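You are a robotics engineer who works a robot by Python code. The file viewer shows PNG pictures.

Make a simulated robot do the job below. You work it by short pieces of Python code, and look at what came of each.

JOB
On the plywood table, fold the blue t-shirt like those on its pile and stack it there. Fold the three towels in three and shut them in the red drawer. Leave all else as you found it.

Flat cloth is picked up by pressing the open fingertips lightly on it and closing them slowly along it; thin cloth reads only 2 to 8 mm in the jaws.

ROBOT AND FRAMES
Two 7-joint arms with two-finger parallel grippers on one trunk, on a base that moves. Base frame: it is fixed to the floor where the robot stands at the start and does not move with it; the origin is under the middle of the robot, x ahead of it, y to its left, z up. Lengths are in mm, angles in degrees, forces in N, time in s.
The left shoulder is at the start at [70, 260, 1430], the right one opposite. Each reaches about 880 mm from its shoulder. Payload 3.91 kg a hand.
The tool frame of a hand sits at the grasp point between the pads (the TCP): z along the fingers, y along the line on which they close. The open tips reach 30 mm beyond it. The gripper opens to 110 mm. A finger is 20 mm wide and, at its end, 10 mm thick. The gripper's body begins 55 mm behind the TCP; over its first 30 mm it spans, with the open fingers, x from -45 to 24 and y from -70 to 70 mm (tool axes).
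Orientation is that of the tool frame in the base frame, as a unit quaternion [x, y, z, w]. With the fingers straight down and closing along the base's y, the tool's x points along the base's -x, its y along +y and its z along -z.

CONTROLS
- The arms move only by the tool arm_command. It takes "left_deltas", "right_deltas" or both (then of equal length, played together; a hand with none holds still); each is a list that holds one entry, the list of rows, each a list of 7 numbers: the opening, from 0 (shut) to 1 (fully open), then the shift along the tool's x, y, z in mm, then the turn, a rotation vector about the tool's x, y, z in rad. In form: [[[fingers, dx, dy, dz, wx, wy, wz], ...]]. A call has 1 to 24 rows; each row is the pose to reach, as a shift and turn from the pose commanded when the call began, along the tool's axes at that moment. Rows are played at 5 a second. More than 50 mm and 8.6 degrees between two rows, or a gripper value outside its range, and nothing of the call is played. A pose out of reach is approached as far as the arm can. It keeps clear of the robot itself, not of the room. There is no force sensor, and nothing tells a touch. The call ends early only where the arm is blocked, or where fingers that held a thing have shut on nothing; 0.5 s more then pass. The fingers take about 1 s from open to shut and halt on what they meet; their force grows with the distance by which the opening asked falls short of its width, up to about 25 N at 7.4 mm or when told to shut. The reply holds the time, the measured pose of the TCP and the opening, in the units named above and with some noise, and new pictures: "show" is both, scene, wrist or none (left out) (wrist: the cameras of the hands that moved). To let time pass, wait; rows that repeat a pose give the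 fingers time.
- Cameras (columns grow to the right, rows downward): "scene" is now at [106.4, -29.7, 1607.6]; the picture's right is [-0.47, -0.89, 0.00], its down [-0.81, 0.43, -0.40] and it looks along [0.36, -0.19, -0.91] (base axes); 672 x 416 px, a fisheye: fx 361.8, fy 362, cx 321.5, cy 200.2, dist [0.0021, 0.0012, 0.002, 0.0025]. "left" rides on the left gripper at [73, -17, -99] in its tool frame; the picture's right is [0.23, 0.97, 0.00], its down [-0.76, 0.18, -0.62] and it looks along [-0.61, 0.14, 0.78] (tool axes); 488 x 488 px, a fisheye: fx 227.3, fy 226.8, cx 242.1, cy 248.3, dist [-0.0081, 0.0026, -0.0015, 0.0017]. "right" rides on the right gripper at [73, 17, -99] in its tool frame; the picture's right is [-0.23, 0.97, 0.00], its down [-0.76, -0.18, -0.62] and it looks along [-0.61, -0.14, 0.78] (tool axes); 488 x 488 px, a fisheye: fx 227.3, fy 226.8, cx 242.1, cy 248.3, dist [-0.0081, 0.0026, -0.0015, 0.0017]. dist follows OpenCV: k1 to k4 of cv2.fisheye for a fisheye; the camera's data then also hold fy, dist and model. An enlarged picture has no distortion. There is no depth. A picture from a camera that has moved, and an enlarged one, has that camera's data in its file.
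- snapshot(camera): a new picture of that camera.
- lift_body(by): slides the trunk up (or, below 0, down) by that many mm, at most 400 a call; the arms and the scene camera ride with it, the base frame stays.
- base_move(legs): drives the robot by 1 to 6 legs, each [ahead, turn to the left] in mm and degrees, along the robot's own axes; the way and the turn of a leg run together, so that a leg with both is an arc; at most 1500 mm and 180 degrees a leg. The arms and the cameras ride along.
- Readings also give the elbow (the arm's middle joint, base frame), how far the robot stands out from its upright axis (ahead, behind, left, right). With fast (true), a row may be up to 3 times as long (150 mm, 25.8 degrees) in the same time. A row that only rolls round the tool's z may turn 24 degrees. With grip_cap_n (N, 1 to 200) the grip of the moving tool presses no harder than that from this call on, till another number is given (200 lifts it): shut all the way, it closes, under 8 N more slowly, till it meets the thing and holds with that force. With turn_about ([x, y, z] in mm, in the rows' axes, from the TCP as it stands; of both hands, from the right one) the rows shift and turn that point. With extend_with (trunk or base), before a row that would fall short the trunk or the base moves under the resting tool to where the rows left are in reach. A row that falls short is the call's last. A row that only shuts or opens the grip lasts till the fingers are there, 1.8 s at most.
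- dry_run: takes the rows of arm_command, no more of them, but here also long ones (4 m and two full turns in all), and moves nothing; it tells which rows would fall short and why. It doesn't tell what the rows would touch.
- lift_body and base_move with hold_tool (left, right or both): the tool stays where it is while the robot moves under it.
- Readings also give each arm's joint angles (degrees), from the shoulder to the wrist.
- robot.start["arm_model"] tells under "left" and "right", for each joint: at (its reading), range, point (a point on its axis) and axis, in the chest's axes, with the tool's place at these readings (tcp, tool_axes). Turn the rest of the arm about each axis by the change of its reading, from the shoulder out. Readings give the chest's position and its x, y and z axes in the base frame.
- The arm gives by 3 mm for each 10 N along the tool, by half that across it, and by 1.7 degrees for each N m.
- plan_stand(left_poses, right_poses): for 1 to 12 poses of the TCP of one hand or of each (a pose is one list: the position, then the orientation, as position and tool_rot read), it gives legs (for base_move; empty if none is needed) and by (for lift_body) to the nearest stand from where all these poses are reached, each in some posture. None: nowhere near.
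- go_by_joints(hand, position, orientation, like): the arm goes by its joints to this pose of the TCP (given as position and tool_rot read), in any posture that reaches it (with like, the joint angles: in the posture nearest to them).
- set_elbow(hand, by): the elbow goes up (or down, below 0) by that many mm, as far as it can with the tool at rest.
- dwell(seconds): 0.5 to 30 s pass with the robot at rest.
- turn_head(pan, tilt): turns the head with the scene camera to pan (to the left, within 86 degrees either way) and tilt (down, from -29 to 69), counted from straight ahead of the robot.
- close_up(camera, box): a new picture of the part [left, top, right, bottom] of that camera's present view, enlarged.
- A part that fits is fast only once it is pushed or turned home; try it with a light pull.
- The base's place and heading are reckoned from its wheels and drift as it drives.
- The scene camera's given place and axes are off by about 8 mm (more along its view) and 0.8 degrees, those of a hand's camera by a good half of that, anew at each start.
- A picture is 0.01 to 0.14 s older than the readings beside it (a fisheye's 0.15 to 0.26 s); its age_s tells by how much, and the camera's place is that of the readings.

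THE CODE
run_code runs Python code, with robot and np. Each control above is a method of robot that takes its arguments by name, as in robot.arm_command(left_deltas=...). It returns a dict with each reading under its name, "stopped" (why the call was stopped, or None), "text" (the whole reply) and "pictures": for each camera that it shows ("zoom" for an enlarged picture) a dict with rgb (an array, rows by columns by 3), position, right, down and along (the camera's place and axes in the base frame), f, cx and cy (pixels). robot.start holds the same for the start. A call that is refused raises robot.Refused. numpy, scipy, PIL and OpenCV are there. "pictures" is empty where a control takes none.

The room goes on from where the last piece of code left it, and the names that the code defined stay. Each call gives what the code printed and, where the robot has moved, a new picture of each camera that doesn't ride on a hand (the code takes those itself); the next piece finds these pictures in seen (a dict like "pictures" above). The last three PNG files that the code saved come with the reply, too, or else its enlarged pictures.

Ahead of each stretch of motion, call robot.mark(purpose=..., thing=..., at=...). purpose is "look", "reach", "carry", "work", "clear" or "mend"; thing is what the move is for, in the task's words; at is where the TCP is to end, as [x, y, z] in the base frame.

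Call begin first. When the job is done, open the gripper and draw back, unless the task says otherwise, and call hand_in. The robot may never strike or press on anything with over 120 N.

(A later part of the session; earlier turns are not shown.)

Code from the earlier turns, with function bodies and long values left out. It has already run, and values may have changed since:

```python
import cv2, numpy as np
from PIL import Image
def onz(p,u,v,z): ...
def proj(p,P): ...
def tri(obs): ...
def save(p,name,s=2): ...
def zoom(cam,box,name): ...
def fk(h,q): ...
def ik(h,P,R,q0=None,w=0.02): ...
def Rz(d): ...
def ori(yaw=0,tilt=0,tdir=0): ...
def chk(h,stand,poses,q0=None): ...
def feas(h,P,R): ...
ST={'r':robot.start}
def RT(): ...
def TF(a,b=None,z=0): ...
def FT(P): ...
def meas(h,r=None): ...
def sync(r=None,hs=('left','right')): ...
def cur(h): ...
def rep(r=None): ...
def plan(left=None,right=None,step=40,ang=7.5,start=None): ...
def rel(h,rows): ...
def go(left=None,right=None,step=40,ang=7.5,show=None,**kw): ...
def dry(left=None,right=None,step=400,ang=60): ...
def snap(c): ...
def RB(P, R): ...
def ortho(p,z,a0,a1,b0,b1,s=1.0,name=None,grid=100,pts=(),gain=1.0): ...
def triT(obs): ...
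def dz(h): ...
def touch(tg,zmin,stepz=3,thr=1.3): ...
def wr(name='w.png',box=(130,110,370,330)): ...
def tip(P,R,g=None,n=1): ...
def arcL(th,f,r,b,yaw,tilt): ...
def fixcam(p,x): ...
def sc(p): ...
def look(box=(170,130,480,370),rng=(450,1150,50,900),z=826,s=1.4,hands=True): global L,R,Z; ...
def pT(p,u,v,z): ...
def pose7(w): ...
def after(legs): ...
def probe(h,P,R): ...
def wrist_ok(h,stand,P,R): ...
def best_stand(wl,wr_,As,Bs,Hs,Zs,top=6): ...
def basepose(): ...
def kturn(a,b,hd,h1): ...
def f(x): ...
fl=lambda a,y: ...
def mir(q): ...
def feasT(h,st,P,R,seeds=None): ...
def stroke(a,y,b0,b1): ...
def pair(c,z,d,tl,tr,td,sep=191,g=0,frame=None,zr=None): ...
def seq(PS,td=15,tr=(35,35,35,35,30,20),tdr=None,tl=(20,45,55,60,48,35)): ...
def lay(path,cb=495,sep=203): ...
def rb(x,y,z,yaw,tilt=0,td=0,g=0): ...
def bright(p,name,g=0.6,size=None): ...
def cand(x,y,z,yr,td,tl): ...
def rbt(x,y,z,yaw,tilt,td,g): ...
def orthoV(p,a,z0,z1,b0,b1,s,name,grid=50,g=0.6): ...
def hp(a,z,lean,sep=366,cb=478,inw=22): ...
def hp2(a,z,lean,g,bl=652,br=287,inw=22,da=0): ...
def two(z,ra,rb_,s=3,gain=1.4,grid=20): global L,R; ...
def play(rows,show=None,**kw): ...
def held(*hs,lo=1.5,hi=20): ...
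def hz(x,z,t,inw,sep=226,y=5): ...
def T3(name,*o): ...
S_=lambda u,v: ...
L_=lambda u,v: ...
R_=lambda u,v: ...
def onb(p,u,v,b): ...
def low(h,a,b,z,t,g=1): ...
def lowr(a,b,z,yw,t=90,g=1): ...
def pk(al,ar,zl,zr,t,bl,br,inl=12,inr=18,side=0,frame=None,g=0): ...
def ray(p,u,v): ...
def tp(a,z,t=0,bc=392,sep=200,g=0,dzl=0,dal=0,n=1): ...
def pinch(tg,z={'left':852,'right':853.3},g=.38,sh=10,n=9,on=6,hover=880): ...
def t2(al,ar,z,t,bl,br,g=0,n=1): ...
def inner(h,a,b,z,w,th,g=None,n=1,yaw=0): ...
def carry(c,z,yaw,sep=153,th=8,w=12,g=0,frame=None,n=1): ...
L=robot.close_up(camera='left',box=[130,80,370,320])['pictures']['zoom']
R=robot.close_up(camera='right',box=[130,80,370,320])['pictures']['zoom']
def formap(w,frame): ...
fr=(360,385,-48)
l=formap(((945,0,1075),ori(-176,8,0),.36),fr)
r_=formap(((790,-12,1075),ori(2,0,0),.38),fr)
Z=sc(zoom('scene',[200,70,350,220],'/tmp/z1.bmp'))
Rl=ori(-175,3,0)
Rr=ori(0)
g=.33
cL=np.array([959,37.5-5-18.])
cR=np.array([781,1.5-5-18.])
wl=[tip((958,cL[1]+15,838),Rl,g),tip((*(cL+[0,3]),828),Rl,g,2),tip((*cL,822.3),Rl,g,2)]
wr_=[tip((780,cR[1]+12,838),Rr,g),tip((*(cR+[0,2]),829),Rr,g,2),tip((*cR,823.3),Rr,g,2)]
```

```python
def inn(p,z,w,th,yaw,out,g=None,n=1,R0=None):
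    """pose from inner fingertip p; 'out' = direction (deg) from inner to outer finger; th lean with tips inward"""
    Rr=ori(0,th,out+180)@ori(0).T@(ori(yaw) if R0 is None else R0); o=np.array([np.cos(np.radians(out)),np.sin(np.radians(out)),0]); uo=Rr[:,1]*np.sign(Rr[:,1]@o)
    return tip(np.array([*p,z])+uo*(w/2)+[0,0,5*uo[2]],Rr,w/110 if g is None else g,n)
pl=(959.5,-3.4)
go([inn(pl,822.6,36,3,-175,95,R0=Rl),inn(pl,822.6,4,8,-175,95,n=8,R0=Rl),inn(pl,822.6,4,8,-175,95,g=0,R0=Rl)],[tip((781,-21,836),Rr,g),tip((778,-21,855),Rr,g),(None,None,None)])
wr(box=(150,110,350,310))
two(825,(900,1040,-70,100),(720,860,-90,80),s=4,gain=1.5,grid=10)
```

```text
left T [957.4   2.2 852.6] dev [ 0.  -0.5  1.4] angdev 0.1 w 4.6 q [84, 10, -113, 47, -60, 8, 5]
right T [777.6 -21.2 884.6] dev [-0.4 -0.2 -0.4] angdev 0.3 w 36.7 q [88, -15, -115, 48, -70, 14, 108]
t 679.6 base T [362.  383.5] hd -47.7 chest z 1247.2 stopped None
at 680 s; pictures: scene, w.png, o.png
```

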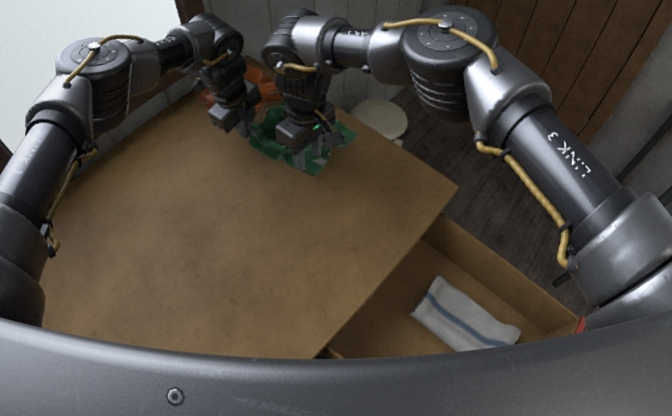

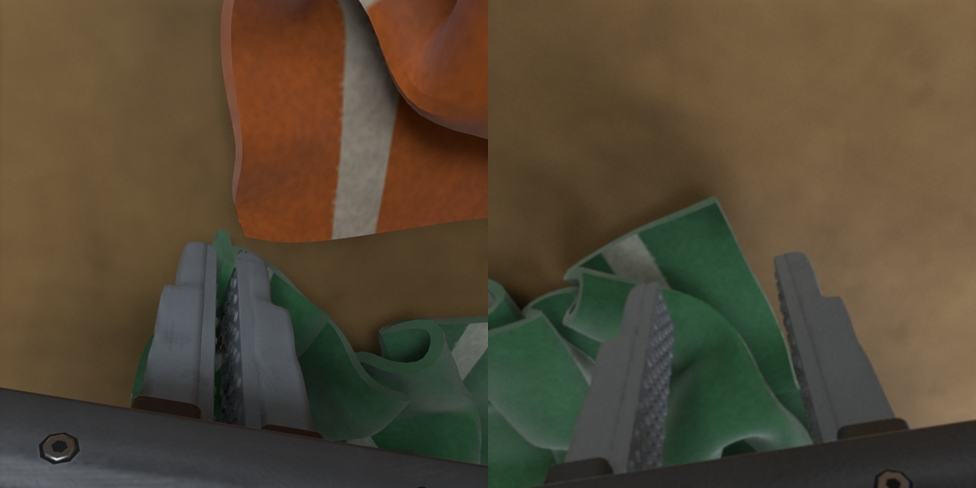

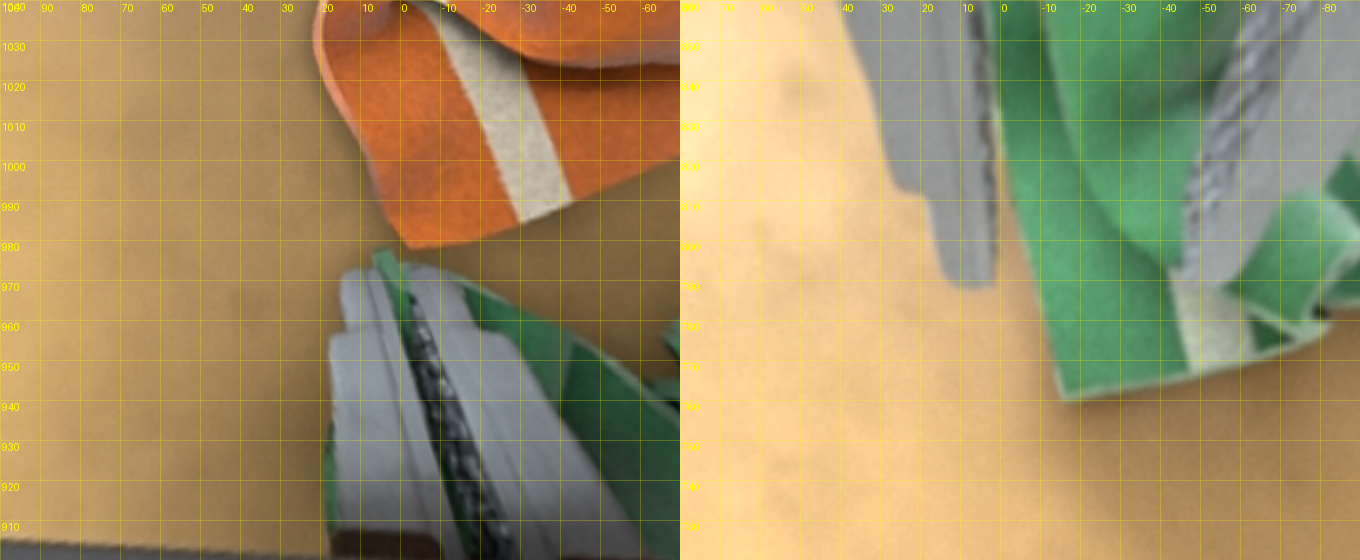

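```python
BIAS={'left':np.array([-2.5,4,0]),'right':np.array([6,-1.5,0])}
def wfix(p,h):
    p=dict(p); p['position']=np.array(p['position'],float)+meas(h)[1]@BIAS[h]; return p
def two(z,ra,rb_,s=3,gain=1.4,grid=20):
    global L,R
    L=wfix(snap('left'),'left'); R=wfix(snap('right'),'right')
    ortho(L,z,*ra,s,'/tmp/_a.bmp',grid=grid,gain=gain); ortho(R,z,*rb_,s,'/tmp/_b.bmp',grid=grid,gain=gain)
    Image.fromarray(np.hstack([np.array(Image.open('/tmp/_a.bmp')),np.array(Image.open('/tmp/_b.bmp'))])).save('o.png')
pr=(767.5,-45.5)
go(right=[inn((764,-45),845,38,3,12,102),inn(pr,829,38,3,12,102,n=2),inn(pr,824.5,38,3,12,102,n=2)],step=20)
wr('z.png',box=(150,110,350,310))
go(right=[inn(pr,824.3,4,8,12,102,n=8),inn(pr,824.3,4,8,12,102,g=0)])
wr(box=(150,110,350,310))
```

```text
left T [957.4   2.3 852.7] dev [-0.  -0.4  1.5] angdev 0.1 w 4.6 q [84, 10, -113, 47, -60, 8, 5]
right T [762.4 -25.4 855. ] dev [-0.8 -0.   1.8] angdev 0.3 w 36.7 q [86, -12, -117, 55, -66, 8, 101]
t 681.1 base T [362.  383.5] hd -47.7 chest z 1247.3 stopped None
left T [957.3   2.4 852.7] dev [-0.  -0.3  1.5] angdev 0.2 w 4.6 q [84, 10, -113, 47, -60, 8, 5]
right T [766.  -38.2 855.4] dev [-0.2  1.3  2.4] angdev 0.4 w 4.1 q [87, -13, -120, 56, -65, 6, 103]
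t 683.6 base T [362.  383.5] hd -47.7 chest z 1247.6 stopped None
at 684 s; pictures: scene, z.png, w.png
```

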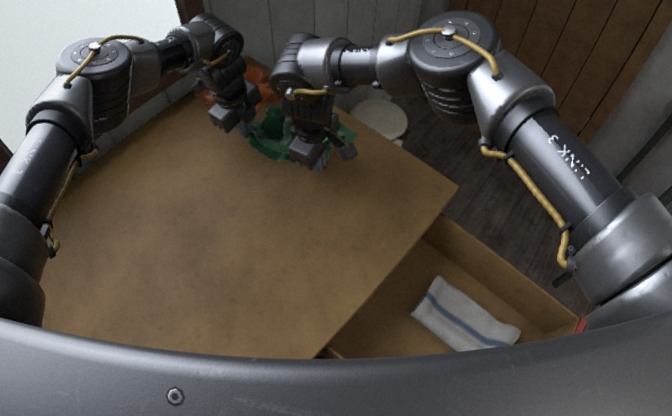

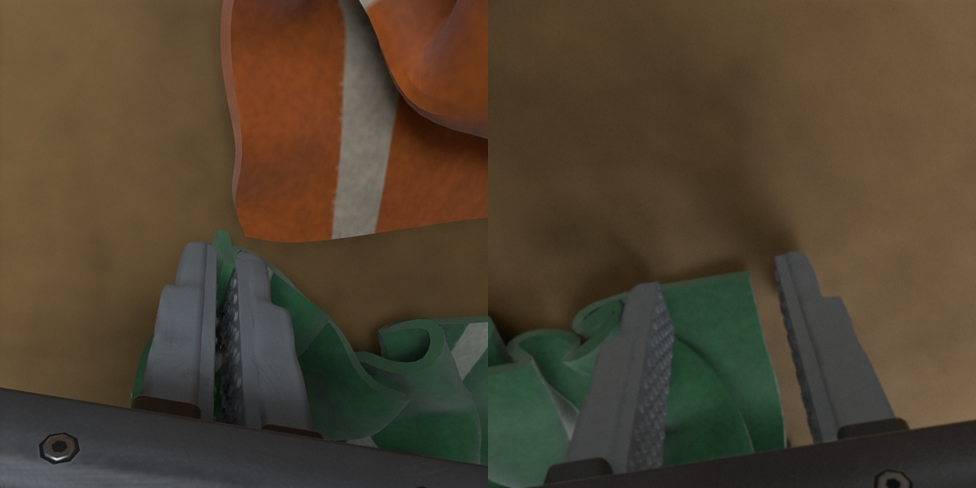

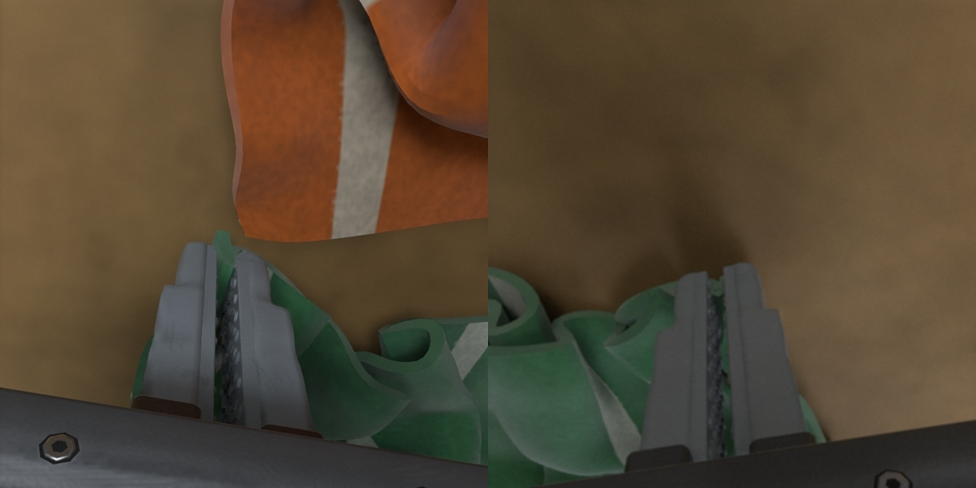

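```python
l=RB((520,107,1100),ori(-90,6,0))+(0,); r_=RB((520,-107,1100),ori(90,6,0))+(0,)
wl=[((950,8,885),None,0),((925,45,980),ori(-165),0),l]; wr_=[((757,-36,885),None,0),((730,-25,980),ori(20),0),r_]
robot.mark(purpose='work',thing='green towel',at=TF(880,275,1230).tolist())
go(wl,wr_,step=25)
Z=sc(zoom('scene',[190,20,470,300],'/tmp/z1.bmp')); bright(Z,'w.png',.7)
if held('left','right'):
    r=robot.lift_body(by=130); sync(r)
    r=robot.base_move(legs=[[0,49]]); sync(r); rep()
Z=sc(zoom('scene',[200,40,440,280],'/tmp/z1.bmp')); bright(Z,'z.png',.7,1008)
```

```text
left T [ 790.9   71.2 1099.6] dev [-0.2  0.3 -0.4] angdev 0.5 w 4.3 q [119, 14, -110, 104, -71, 18, 88]
right T [ 631.6  -73.3 1099.9] dev [-1.3 -0.2 -0.1] angdev 0.1 w 3.6 q [120, 14, -113, 104, -68, 19, 90]
t 687.8 base T [362.  383.5] hd -47.7 chest z 1247.2 stopped None
left T [ 880.9  491.6 1230.1] dev [0. 0. 0.] angdev 0.0 w 4.3 q [118, 14, -110, 104, -71, 18, 89]
right T [ 880.7  276.5 1230. ] dev [0. 0. 0.] angdev 0.0 w 3.6 q [120, 14, -113, 104, -68, 19, 90]
t 693.4 base T [358.2 382.2] hd -0.2 chest z 1377.3 stopped None
at 694 s; pictures: scene, w.png, z.png
```

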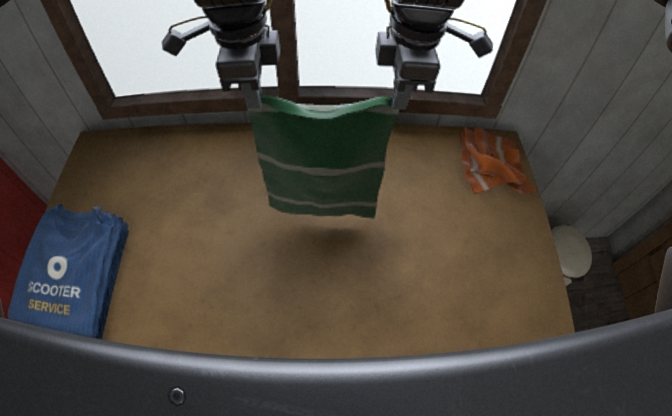

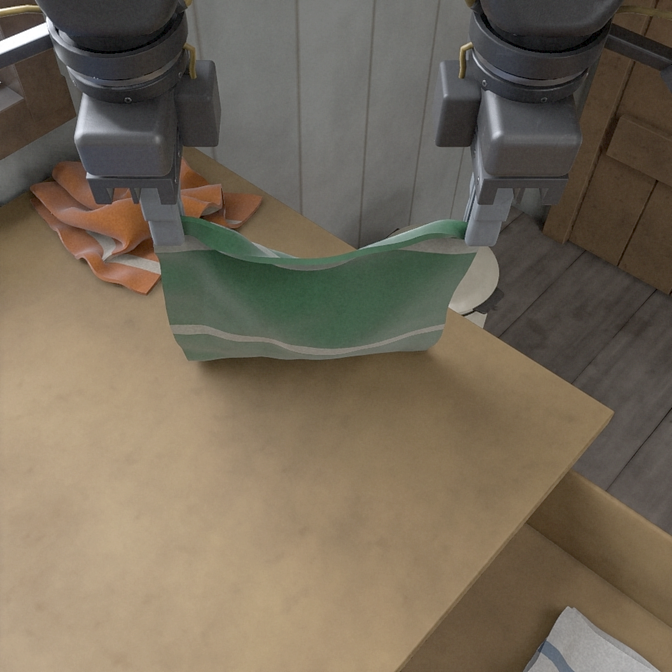

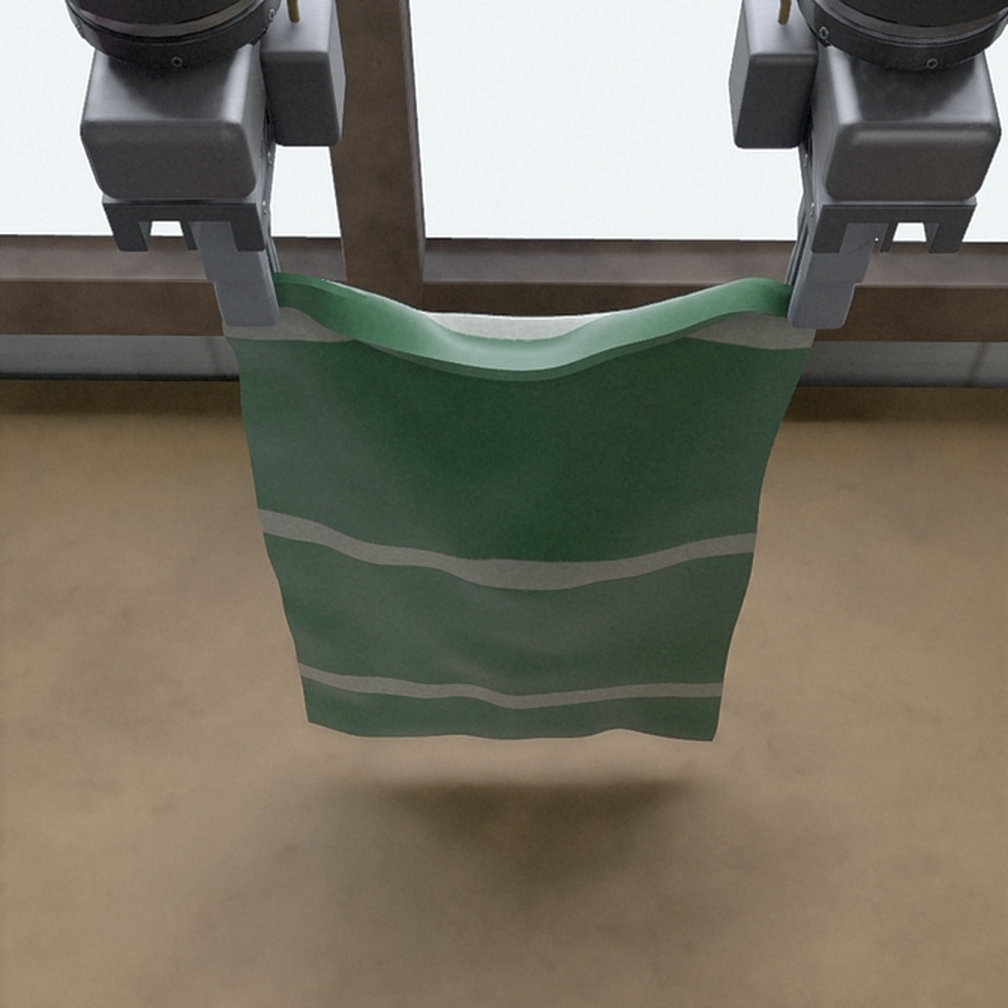

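```python
L=wfix(robot.close_up(camera='left',box=[150,60,350,260])['pictures']['zoom'],'left'); R=wfix(robot.close_up(camera='right',box=[134,60,334,260])['pictures']['zoom'],'right')
Image.fromarray(np.hstack([L['rgb'],R['rgb']])).save('w.png')
for u,v in ((308,722),(713,741)): print([pT(Z,u*2/3,v*2/3,z).round(0).tolist() for z in (835,850,865)])
```

```text
[[909.0, 522.0, 835.0], [900.0, 519.0, 850.0], [891.0, 516.0, 865.0]]
[[895.0, 272.0, 835.0], [887.0, 274.0, 850.0], [878.0, 277.0, 865.0]]
at 695 s; pictures: w.png
```

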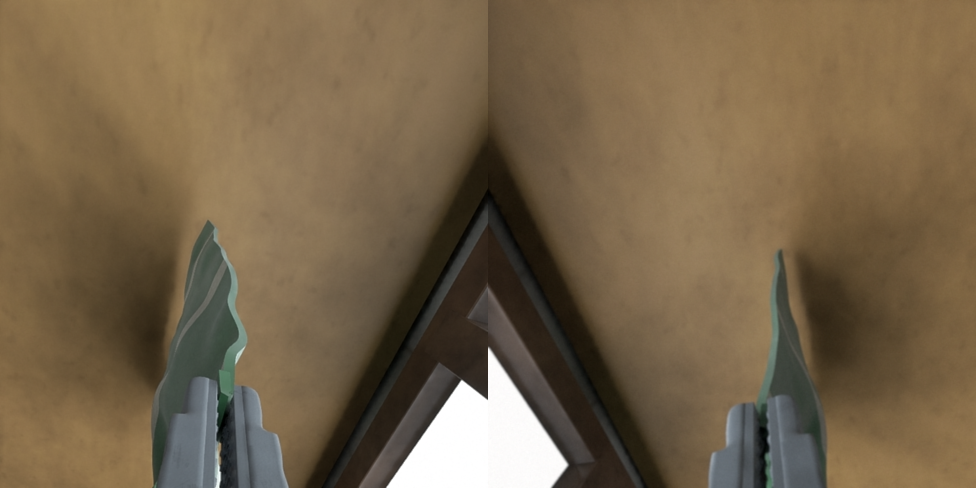

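```python
W=[tp(983,1198,8,bc=384,sep=220,dzl=-3),tp(963,1166,8,bc=384,sep=220,dzl=-3),tp(730,931,0,bc=384,sep=221,dzl=-3)]
robot.mark(purpose='work',thing='green towel',at=TF(W[-1][1][0]).tolist())
go([W[0][0][:3]+(7,)]+[w[0] for w in W[1:]],[W[0][1][:3]+(7,)]+[w[1] for w in W[1:]],step=22)
Z=sc(zoom('scene',[220,140,420,340],'/tmp/z1.bmp')); ortho(Z,825,660,1060,200,600,2,'z.png',grid=50,gain=1.2)
two(825,(700,1020,400,560),(700,1020,220,380),s=3,gain=1.3,grid=20)
```

```text
left T [730.5 494.2 957.8] dev [ 0.5 -0.3 -0.2] angdev 0.1 w 4.3 q [87, 10, -124, 118, -60, -18, 104]
right T [731.1 273.7 960.8] dev [ 1.1  0.2 -0.2] angdev 0.2 w 3.6 q [88, 9, -125, 118, -59, -18, 105]
t 700.7 base T [358.2 382.2] hd -0.2 chest z 1377.8 stopped None
at 701 s; pictures: scene, z.png, o.png
```

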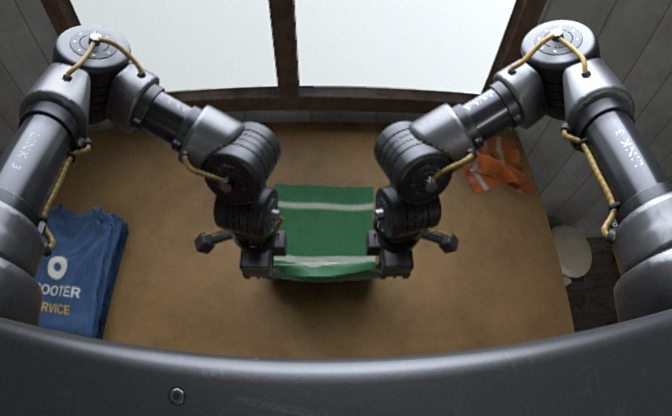

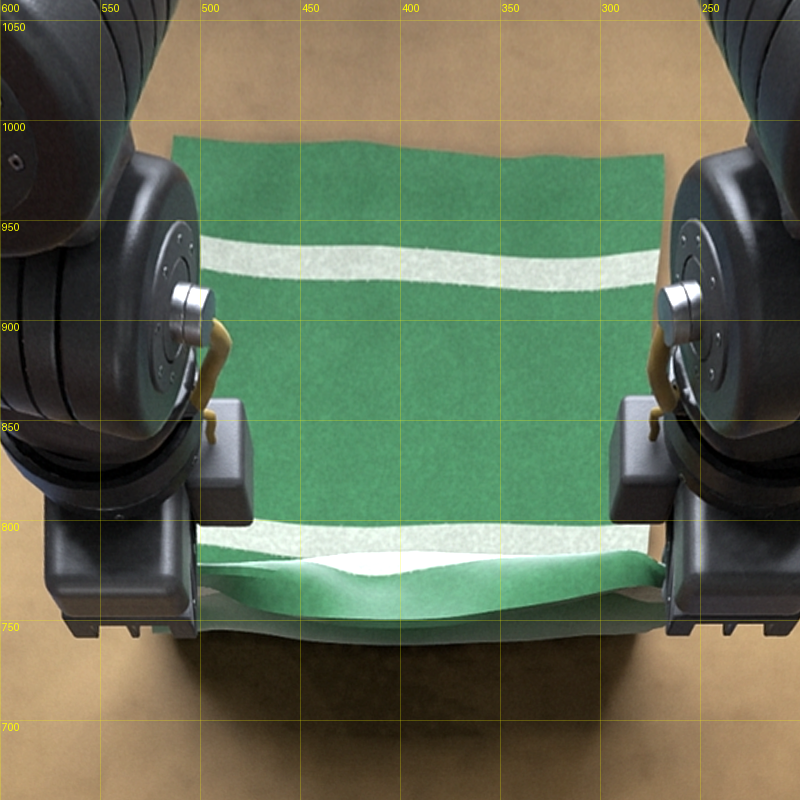

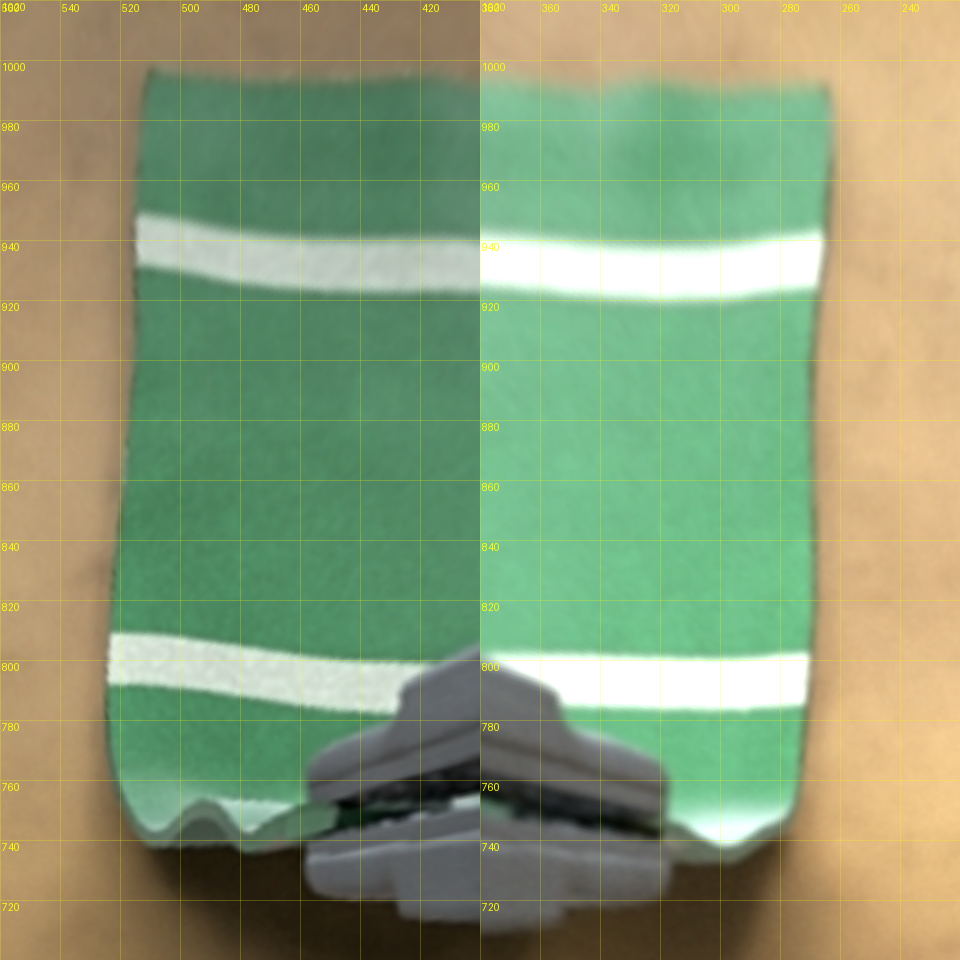

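```python
bl,br=506,285
W=[t2(778,775,893,-11,bl-5,br-5),t2(823,818,847,-22,bl,br)]
robot.mark(purpose='work',thing='green towel',at=TF(W[-1][1][0]).tolist())
go([w[0] for w in W],[w[1] for w in W],step=16)
two(828,(700,1020,400,560),(700,1020,230,390),s=3,gain=1.3,grid=20)
L=robot.close_up(camera='left',box=[110,110,350,350])['pictures']['zoom']; R=robot.close_up(camera='right',box=[134,110,374,350])['pictures']['zoom']
Image.fromarray(np.hstack([L['rgb'],R['rgb']])).save('w.png')
Z=sc(zoom('scene',[240,150,400,310],'z.png'))
```

```text
left T [835.1 505.7 874.1] dev [ 0.9 -0.3 -0.7] angdev 0.2 w 4.3 q [77, 3, -128, 63, -60, 24, 64]
right T [830.8 285.3 874.1] dev [ 1.6  0.3 -0.7] angdev 0.2 w 3.6 q [77, 0, -128, 63, -58, 25, 67]
t 703.7 base T [358.2 382.2] hd -0.2 chest z 1377.8 stopped None
at 704 s; pictures: scene, o.png, w.png, z.png
```

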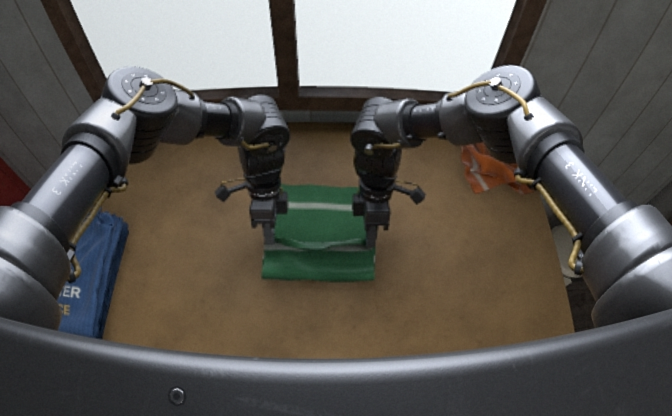

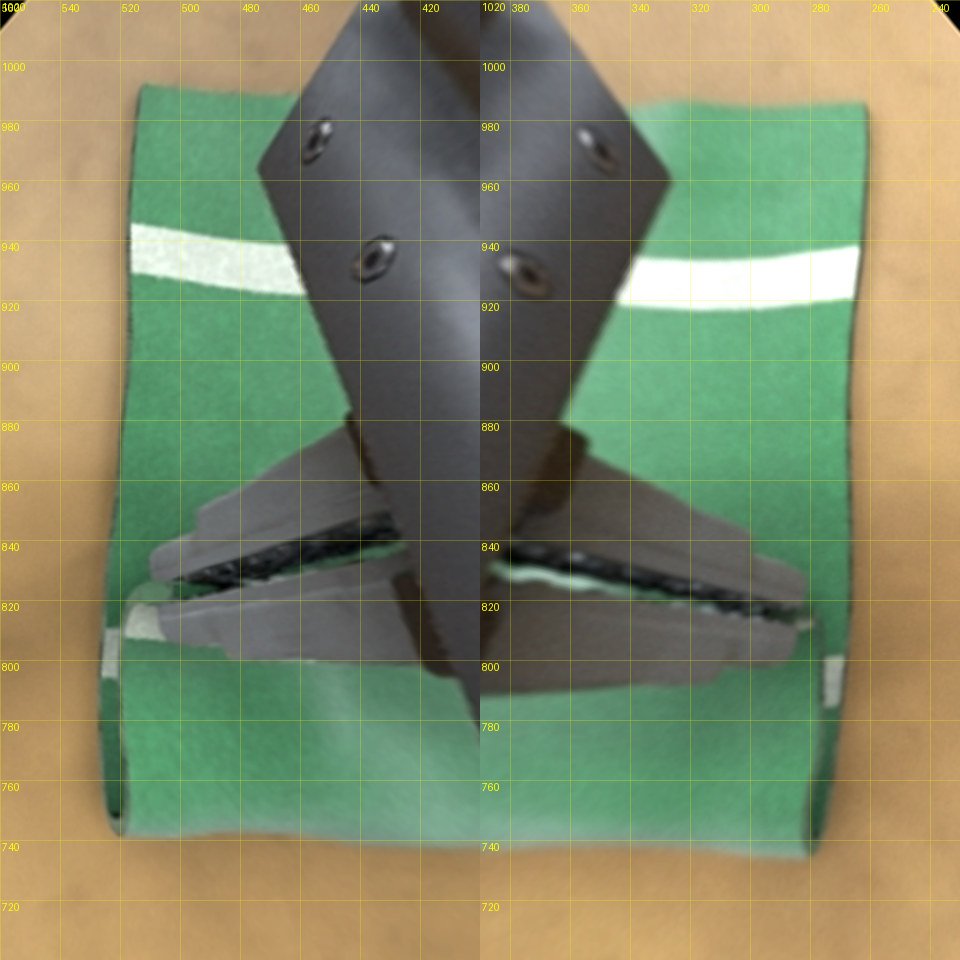

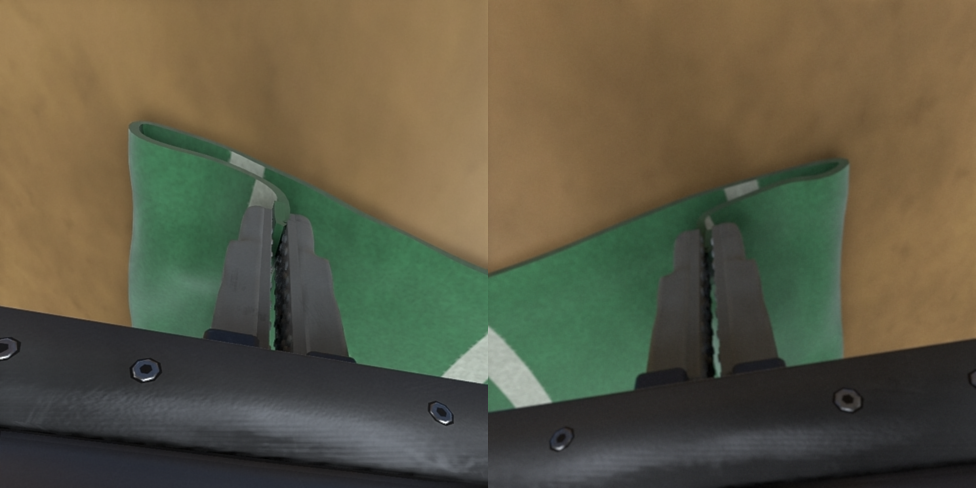

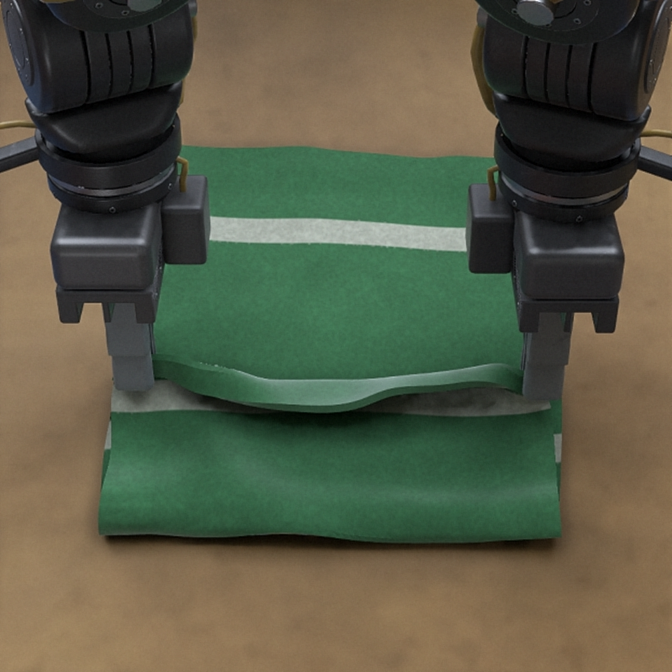

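```python
W=[t2(825,821,847,-20,bl,br-2,n=1),t2(830,826,849,-16,bl,br-2,g=.25,n=3),t2(860,856,850,-8,bl,br-2,g=.35),t2(935,930,880,0,498,283,g=.38)]
robot.mark(purpose='work',thing='green towel',at=TF(W[-1][1][0]).tolist())
go([w[0] for w in W],[w[1] for w in W],step=14)
two(826,(700,1020,400,560),(700,1020,230,390),s=3,gain=1.3,grid=20)
L=robot.close_up(camera='left',box=[70,90,310,330])['pictures']['zoom']; R=robot.close_up(camera='right',box=[174,90,414,330])['pictures']['zoom']
Image.fromarray(np.hstack([L['rgb'],R['rgb']])).save('w.png')
Z=sc(zoom('scene',[240,150,400,310],'z.png'))
```

```text
left T [936.1 498.2 910.2] dev [1.1 0.2 0.2] angdev 0.3 w 41.8 q [83, 3, -127, 64, -53, 8, 66]
right T [931.4 283.5 909.7] dev [ 1.4  0.5 -0.3] angdev 0.2 w 41.3 q [82, 2, -126, 65, -54, 8, 67]
t 706.8 base T [358.2 382.2] hd -0.2 chest z 1377.4 stopped None
at 707 s; pictures: scene, o.png, w.png, z.png
```

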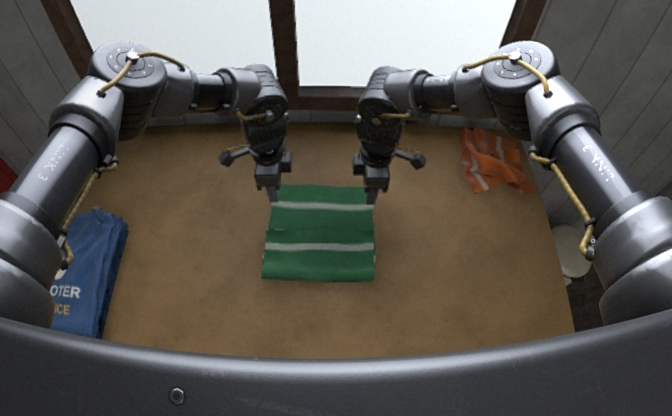

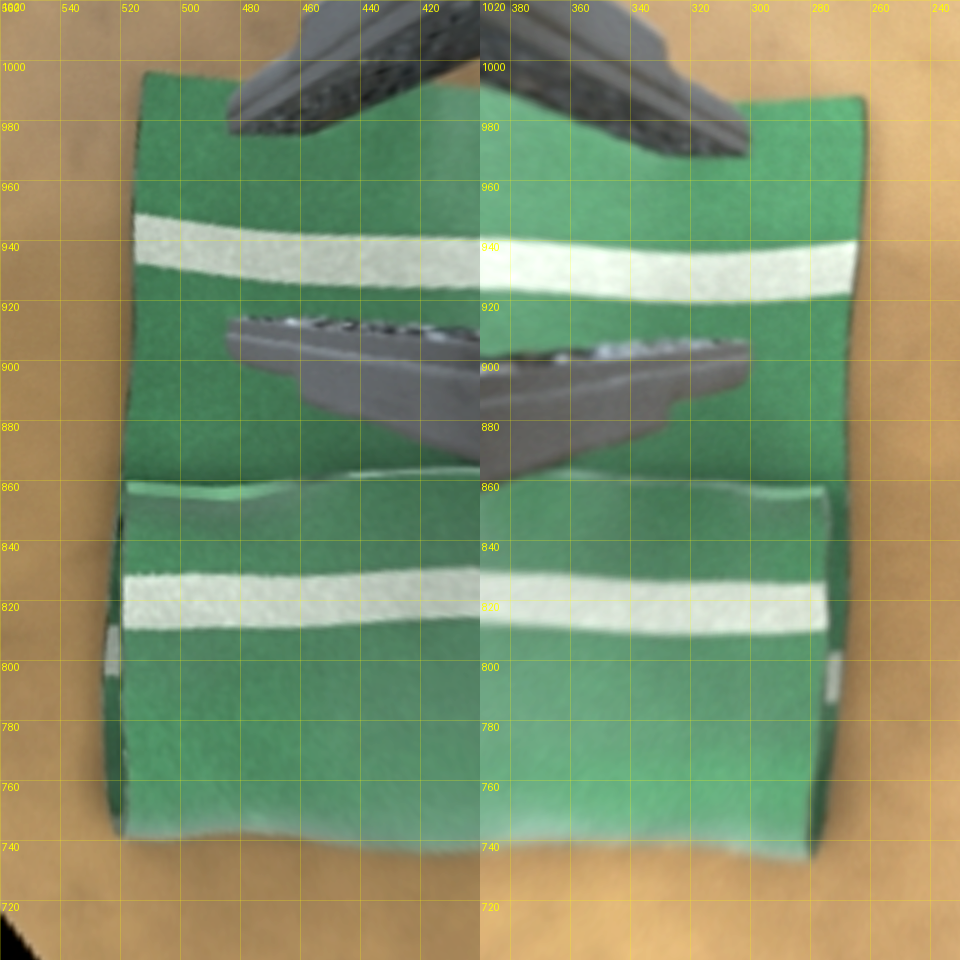

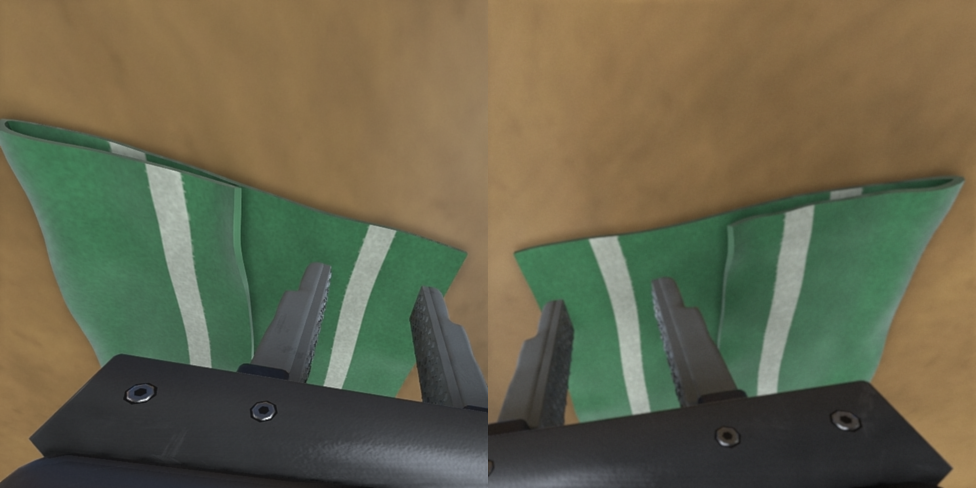

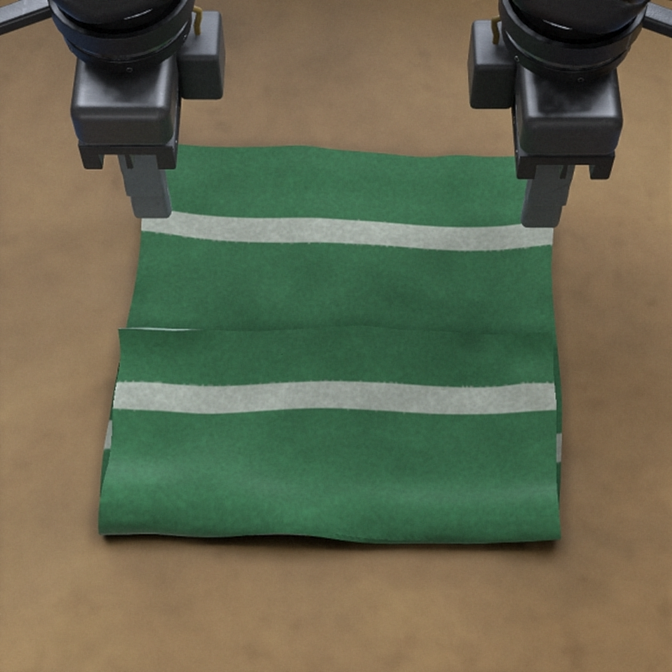

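```python
robot.mark(purpose='reach',thing='green towel',at=TF(960,281,853).tolist())
pinch({'left':(992.5,496,-90,180),'right':(985.5,281,90,180)},sh=14)
if held('left','right'):
    W=[t2(945,938,842,0,496,281),t2(866,862,906,11,501,286),t2(790,785,857,22,505,290)]
    robot.mark(purpose='work',thing='green towel',at=TF(W[-1][1][0]).tolist())
    go([w[0] for w in W],[w[1] for w in W],step=16)
two(830,(700,940,400,560),(700,940,230,390),s=3,gain=1.3,grid=20)
L=robot.close_up(camera='left',box=[130,110,370,350])['pictures']['zoom']; R=robot.close_up(camera='right',box=[114,110,354,350])['pictures']['zoom']
Image.fromarray(np.hstack([L['rgb'],R['rgb']])).save('w.png')
Z=sc(zoom('scene',[240,170,400,330],'z.png'))
```

```text
left T [966.3 496.2 853.6] dev [0.7 0.2 1.6] angdev 0.2 w 41.8 q [72, -5, -127, 35, -54, 16, 51]
right T [959.6 281.  854.6] dev [1.  0.  1.3] angdev 0.3 w 41.3 q [72, -4, -125, 39, -54, 12, 53]
t 708.1 base T [358.2 382.2] hd -0.2 chest z 1377.6 stopped None
lag {'left': 1.6, 'right': 1.3}
left T [953.3 496.1 853.7] dev [1.7 0.1 1.7] angdev 0.3 w 4.6 q [72, -2, -124, 43, -54, 10, 54]
right T [946.8 281.8 854.8] dev [2.2 0.8 1.5] angdev 0.4 w 4.3 q [73, -2, -123, 46, -54, 8, 55]
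t 710.2 base T [358.2 382.2] hd -0.2 chest z 1377.4 stopped None
left T [779.1 504.8 885.1] dev [ 0.3 -0.2  0.3] angdev 0.2 w 4.3 q [73, 12, -124, 109, -61, -49, 96]
right T [774.7 290.2 884.7] dev [ 1.   0.2 -0.1] angdev 0.3 w 4.3 q [72, 7, -123, 107, -64, -48, 100]
t 713.8 base T [358.2 382.2] hd -0.2 chest z 1377.7 stopped None
at 714 s; pictures: scene, o.png, w.png, z.png
```

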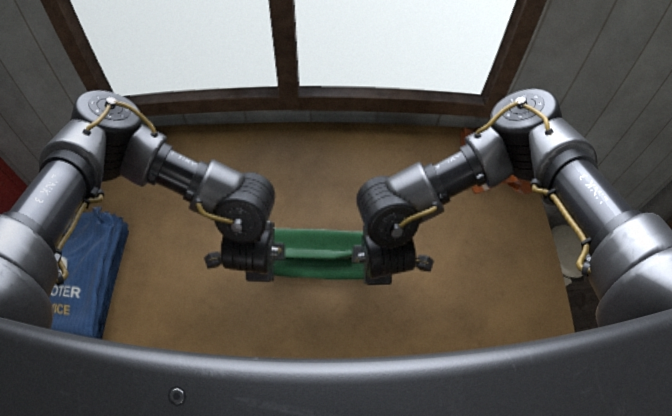

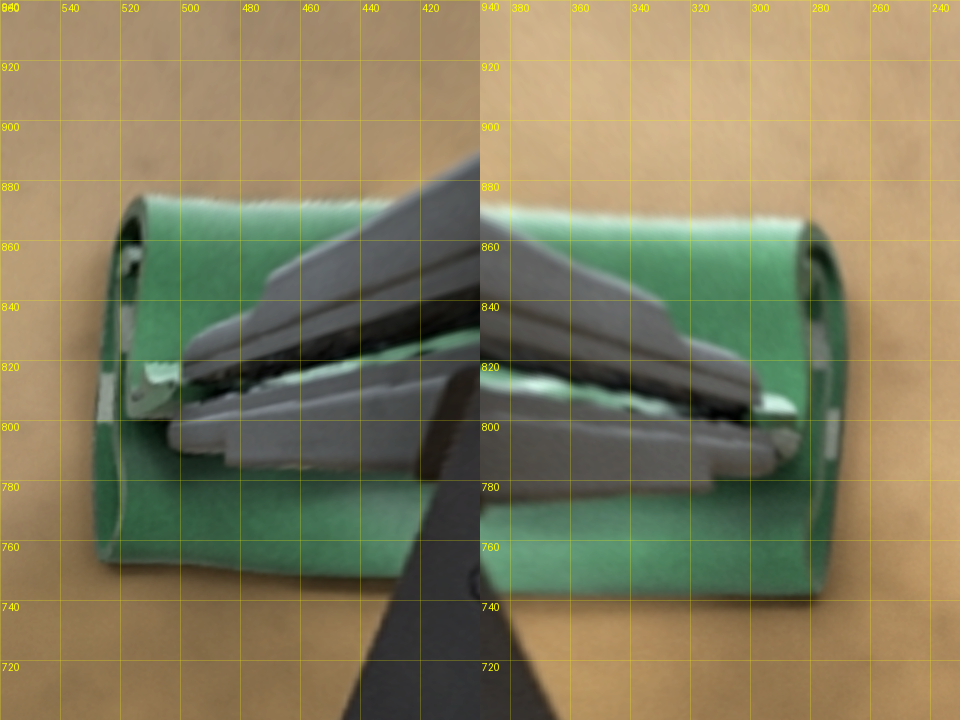

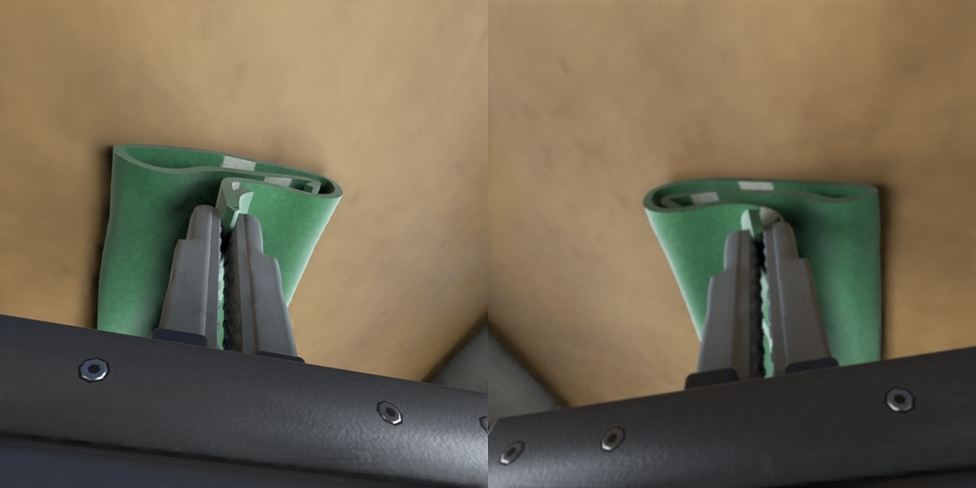

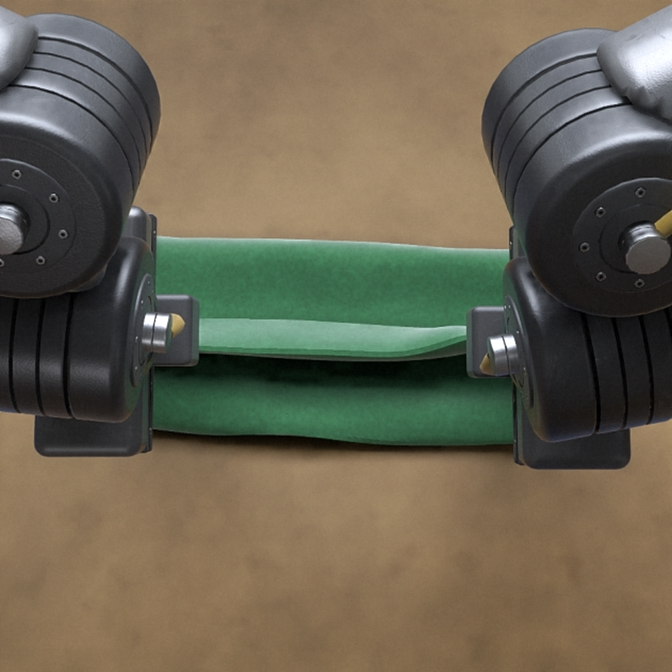

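```python
W=[t2(786,781,858,17,507,290,g=.25,n=3),t2(758,753,859,8,507,290,g=.35)]
hl=((790,507,905),ori(-112,3,-90),.42); hr=((785,290,905),ori(112,3,90),.42)
robot.mark(purpose='work',thing='green towel',at=TF(785,290,905).tolist())
go([w[0] for w in W]+[tip((745,507,880),ori(-96),.38)],[w[1] for w in W]+[tip((740,290,880),ori(96),.38)],step=13)
hl=inner('left',808,478,880,54,7); hr=inner('right',803,322,880,54,7)
go([hl],[hr],step=30,ang=8.4)
two(832,(700,940,400,560),(700,940,230,390),s=3,gain=1.3,grid=20)
Z=sc(zoom('scene',[240,170,400,330],'z.png'))
wr(box=(110,90,390,370))
```

```text
left T [745.5 507.3 910.3] dev [0.5 0.3 0.3] angdev 0.1 w 41.5 q [78, 14, -119, 109, -63, -22, 86]
right T [740.6 290.2 910.1] dev [0.6 0.2 0.1] angdev 0.2 w 42.2 q [77, 10, -118, 107, -64, -21, 90]
t 715.8 base T [358.2 382.2] hd -0.2 chest z 1377.4 stopped None
left T [808.8 508.4 905.6] dev [ 0.8 -0.  -0.3] angdev 0.2 w 54.5 q [82, 16, -126, 99, -47, -12, -11]
right T [804.4 291.7 905.3] dev [ 1.4  0.2 -0.6] angdev 0.4 w 52.3 q [83, 11, -127, 98, -45, -12, -6]
t 718.6 base T [358.2 382.2] hd -0.2 chest z 1377.7 stopped None
at 719 s; pictures: scene, o.png, z.png, w.png
```

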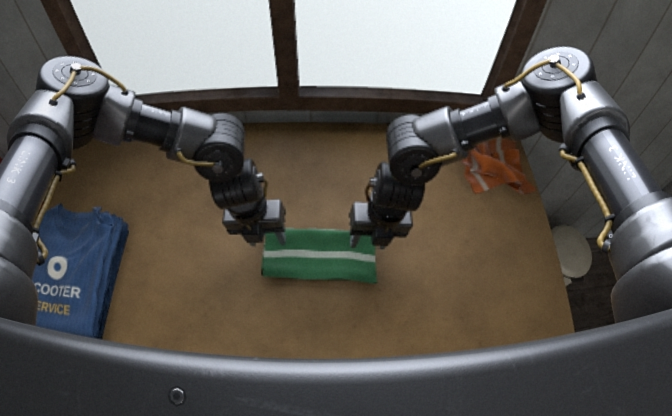

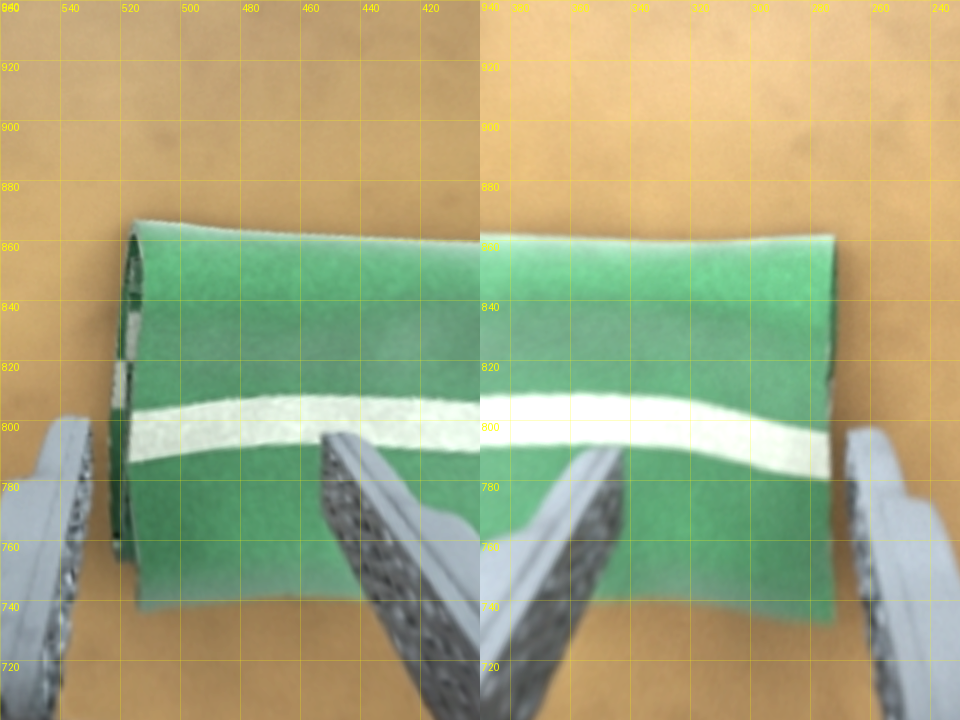

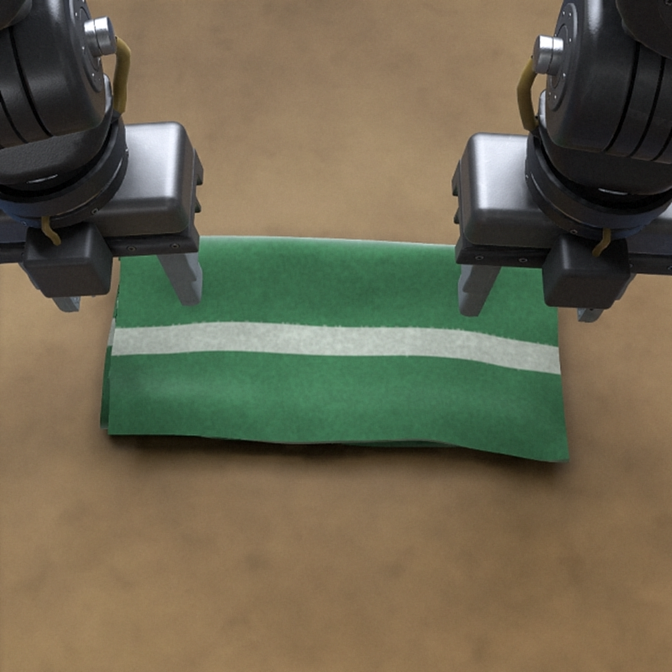

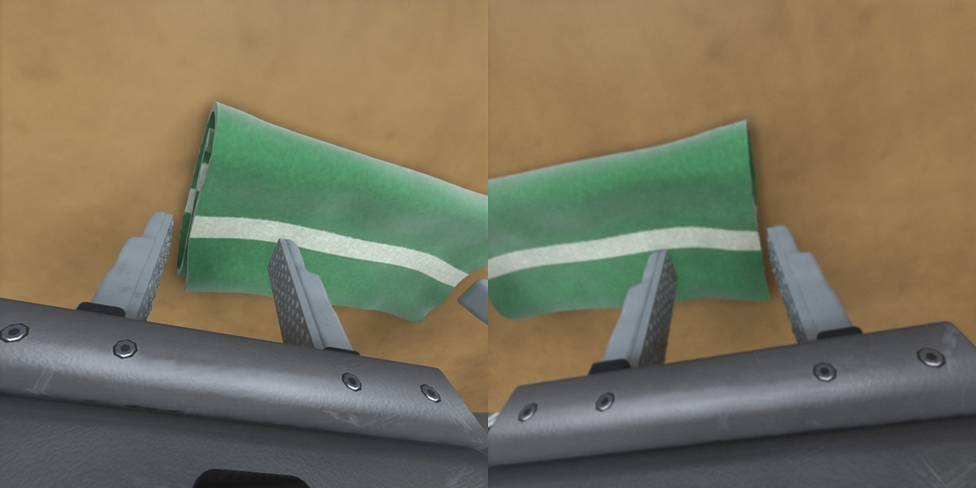

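```python
robot.mark(purpose='reach',thing='green towel',at=TF(800,293,857).tolist())
go([inner('left',804,475,838,54,6),inner('left',804,475,828,54,5.5,n=2)],[inner('right',801,321,839,54,6),inner('right',801,321,829,54,5.5,n=2)],step=25)
go([inner('left',804,475,827.8,13,13,n=8),inner('left',804,475,827.8,13,13,g=0)],[inner('right',801,321,828.8,13,13,n=8),inner('right',801,321,828.8,13,13,g=0)])
wr('z.png',box=(110,90,390,370))
if held('left','right',lo=4,hi=30):
    fr=(360,383,-80)
    w1=carry((322,0),965,-90,sep=156,frame=fr)
    robot.mark(purpose='carry',thing='green towel',at=TF(240,100,720).tolist())
    go([inner('left',802,470,880,12,10,g=0),w1[0]],[inner('right',797,315,880,12,10,g=0),w1[1]],step=18)
wr(box=(110,90,390,370))
Z=sc(zoom('scene',[270,160,450,340],'o.png'))
```

```text
left T [804.8 504.3 855.8] dev [ 0.8 -0.4  1. ] angdev 0.1 w 54.5 q [75, 15, -124, 92, -47, -14, -16]
right T [802.4 291.  857. ] dev [ 1.4 -0.2  1.2] angdev 0.2 w 55.0 q [76, 10, -125, 90, -47, -13, -12]
t 720.4 base T [358.2 382.2] hd -0.2 chest z 1376.8 stopped None
left T [804.7 486.8 857.6] dev [ 0.7 -1.3  3.2] angdev 0.3 w 12.0 q [73, 18, -122, 92, -40, -13, -20]
right T [801.9 308.3 858.2] dev [0.9 0.3 2.8] angdev 0.4 w 13.4 q [74, 14, -123, 92, -40, -14, -16]
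t 723.5 base T [358.2 382.2] hd -0.2 chest z 1376.8 stopped None
left T [744.3 362.  993.1] dev [ 0.3 -1.7 -0.1] angdev 0.2 w 11.3 q [87, -1, -113, 106, -61, -10, 5]
right T [714.2 190.  992.1] dev [ 1.4 -0.2 -1.1] angdev 0.3 w 12.0 q [90, 31, -124, 132, -55, -24, 12]
t 726.6 base T [358.2 382.2] hd -0.2 chest z 1376.5 stopped None
at 727 s; pictures: scene, z.png, w.png, o.png
```

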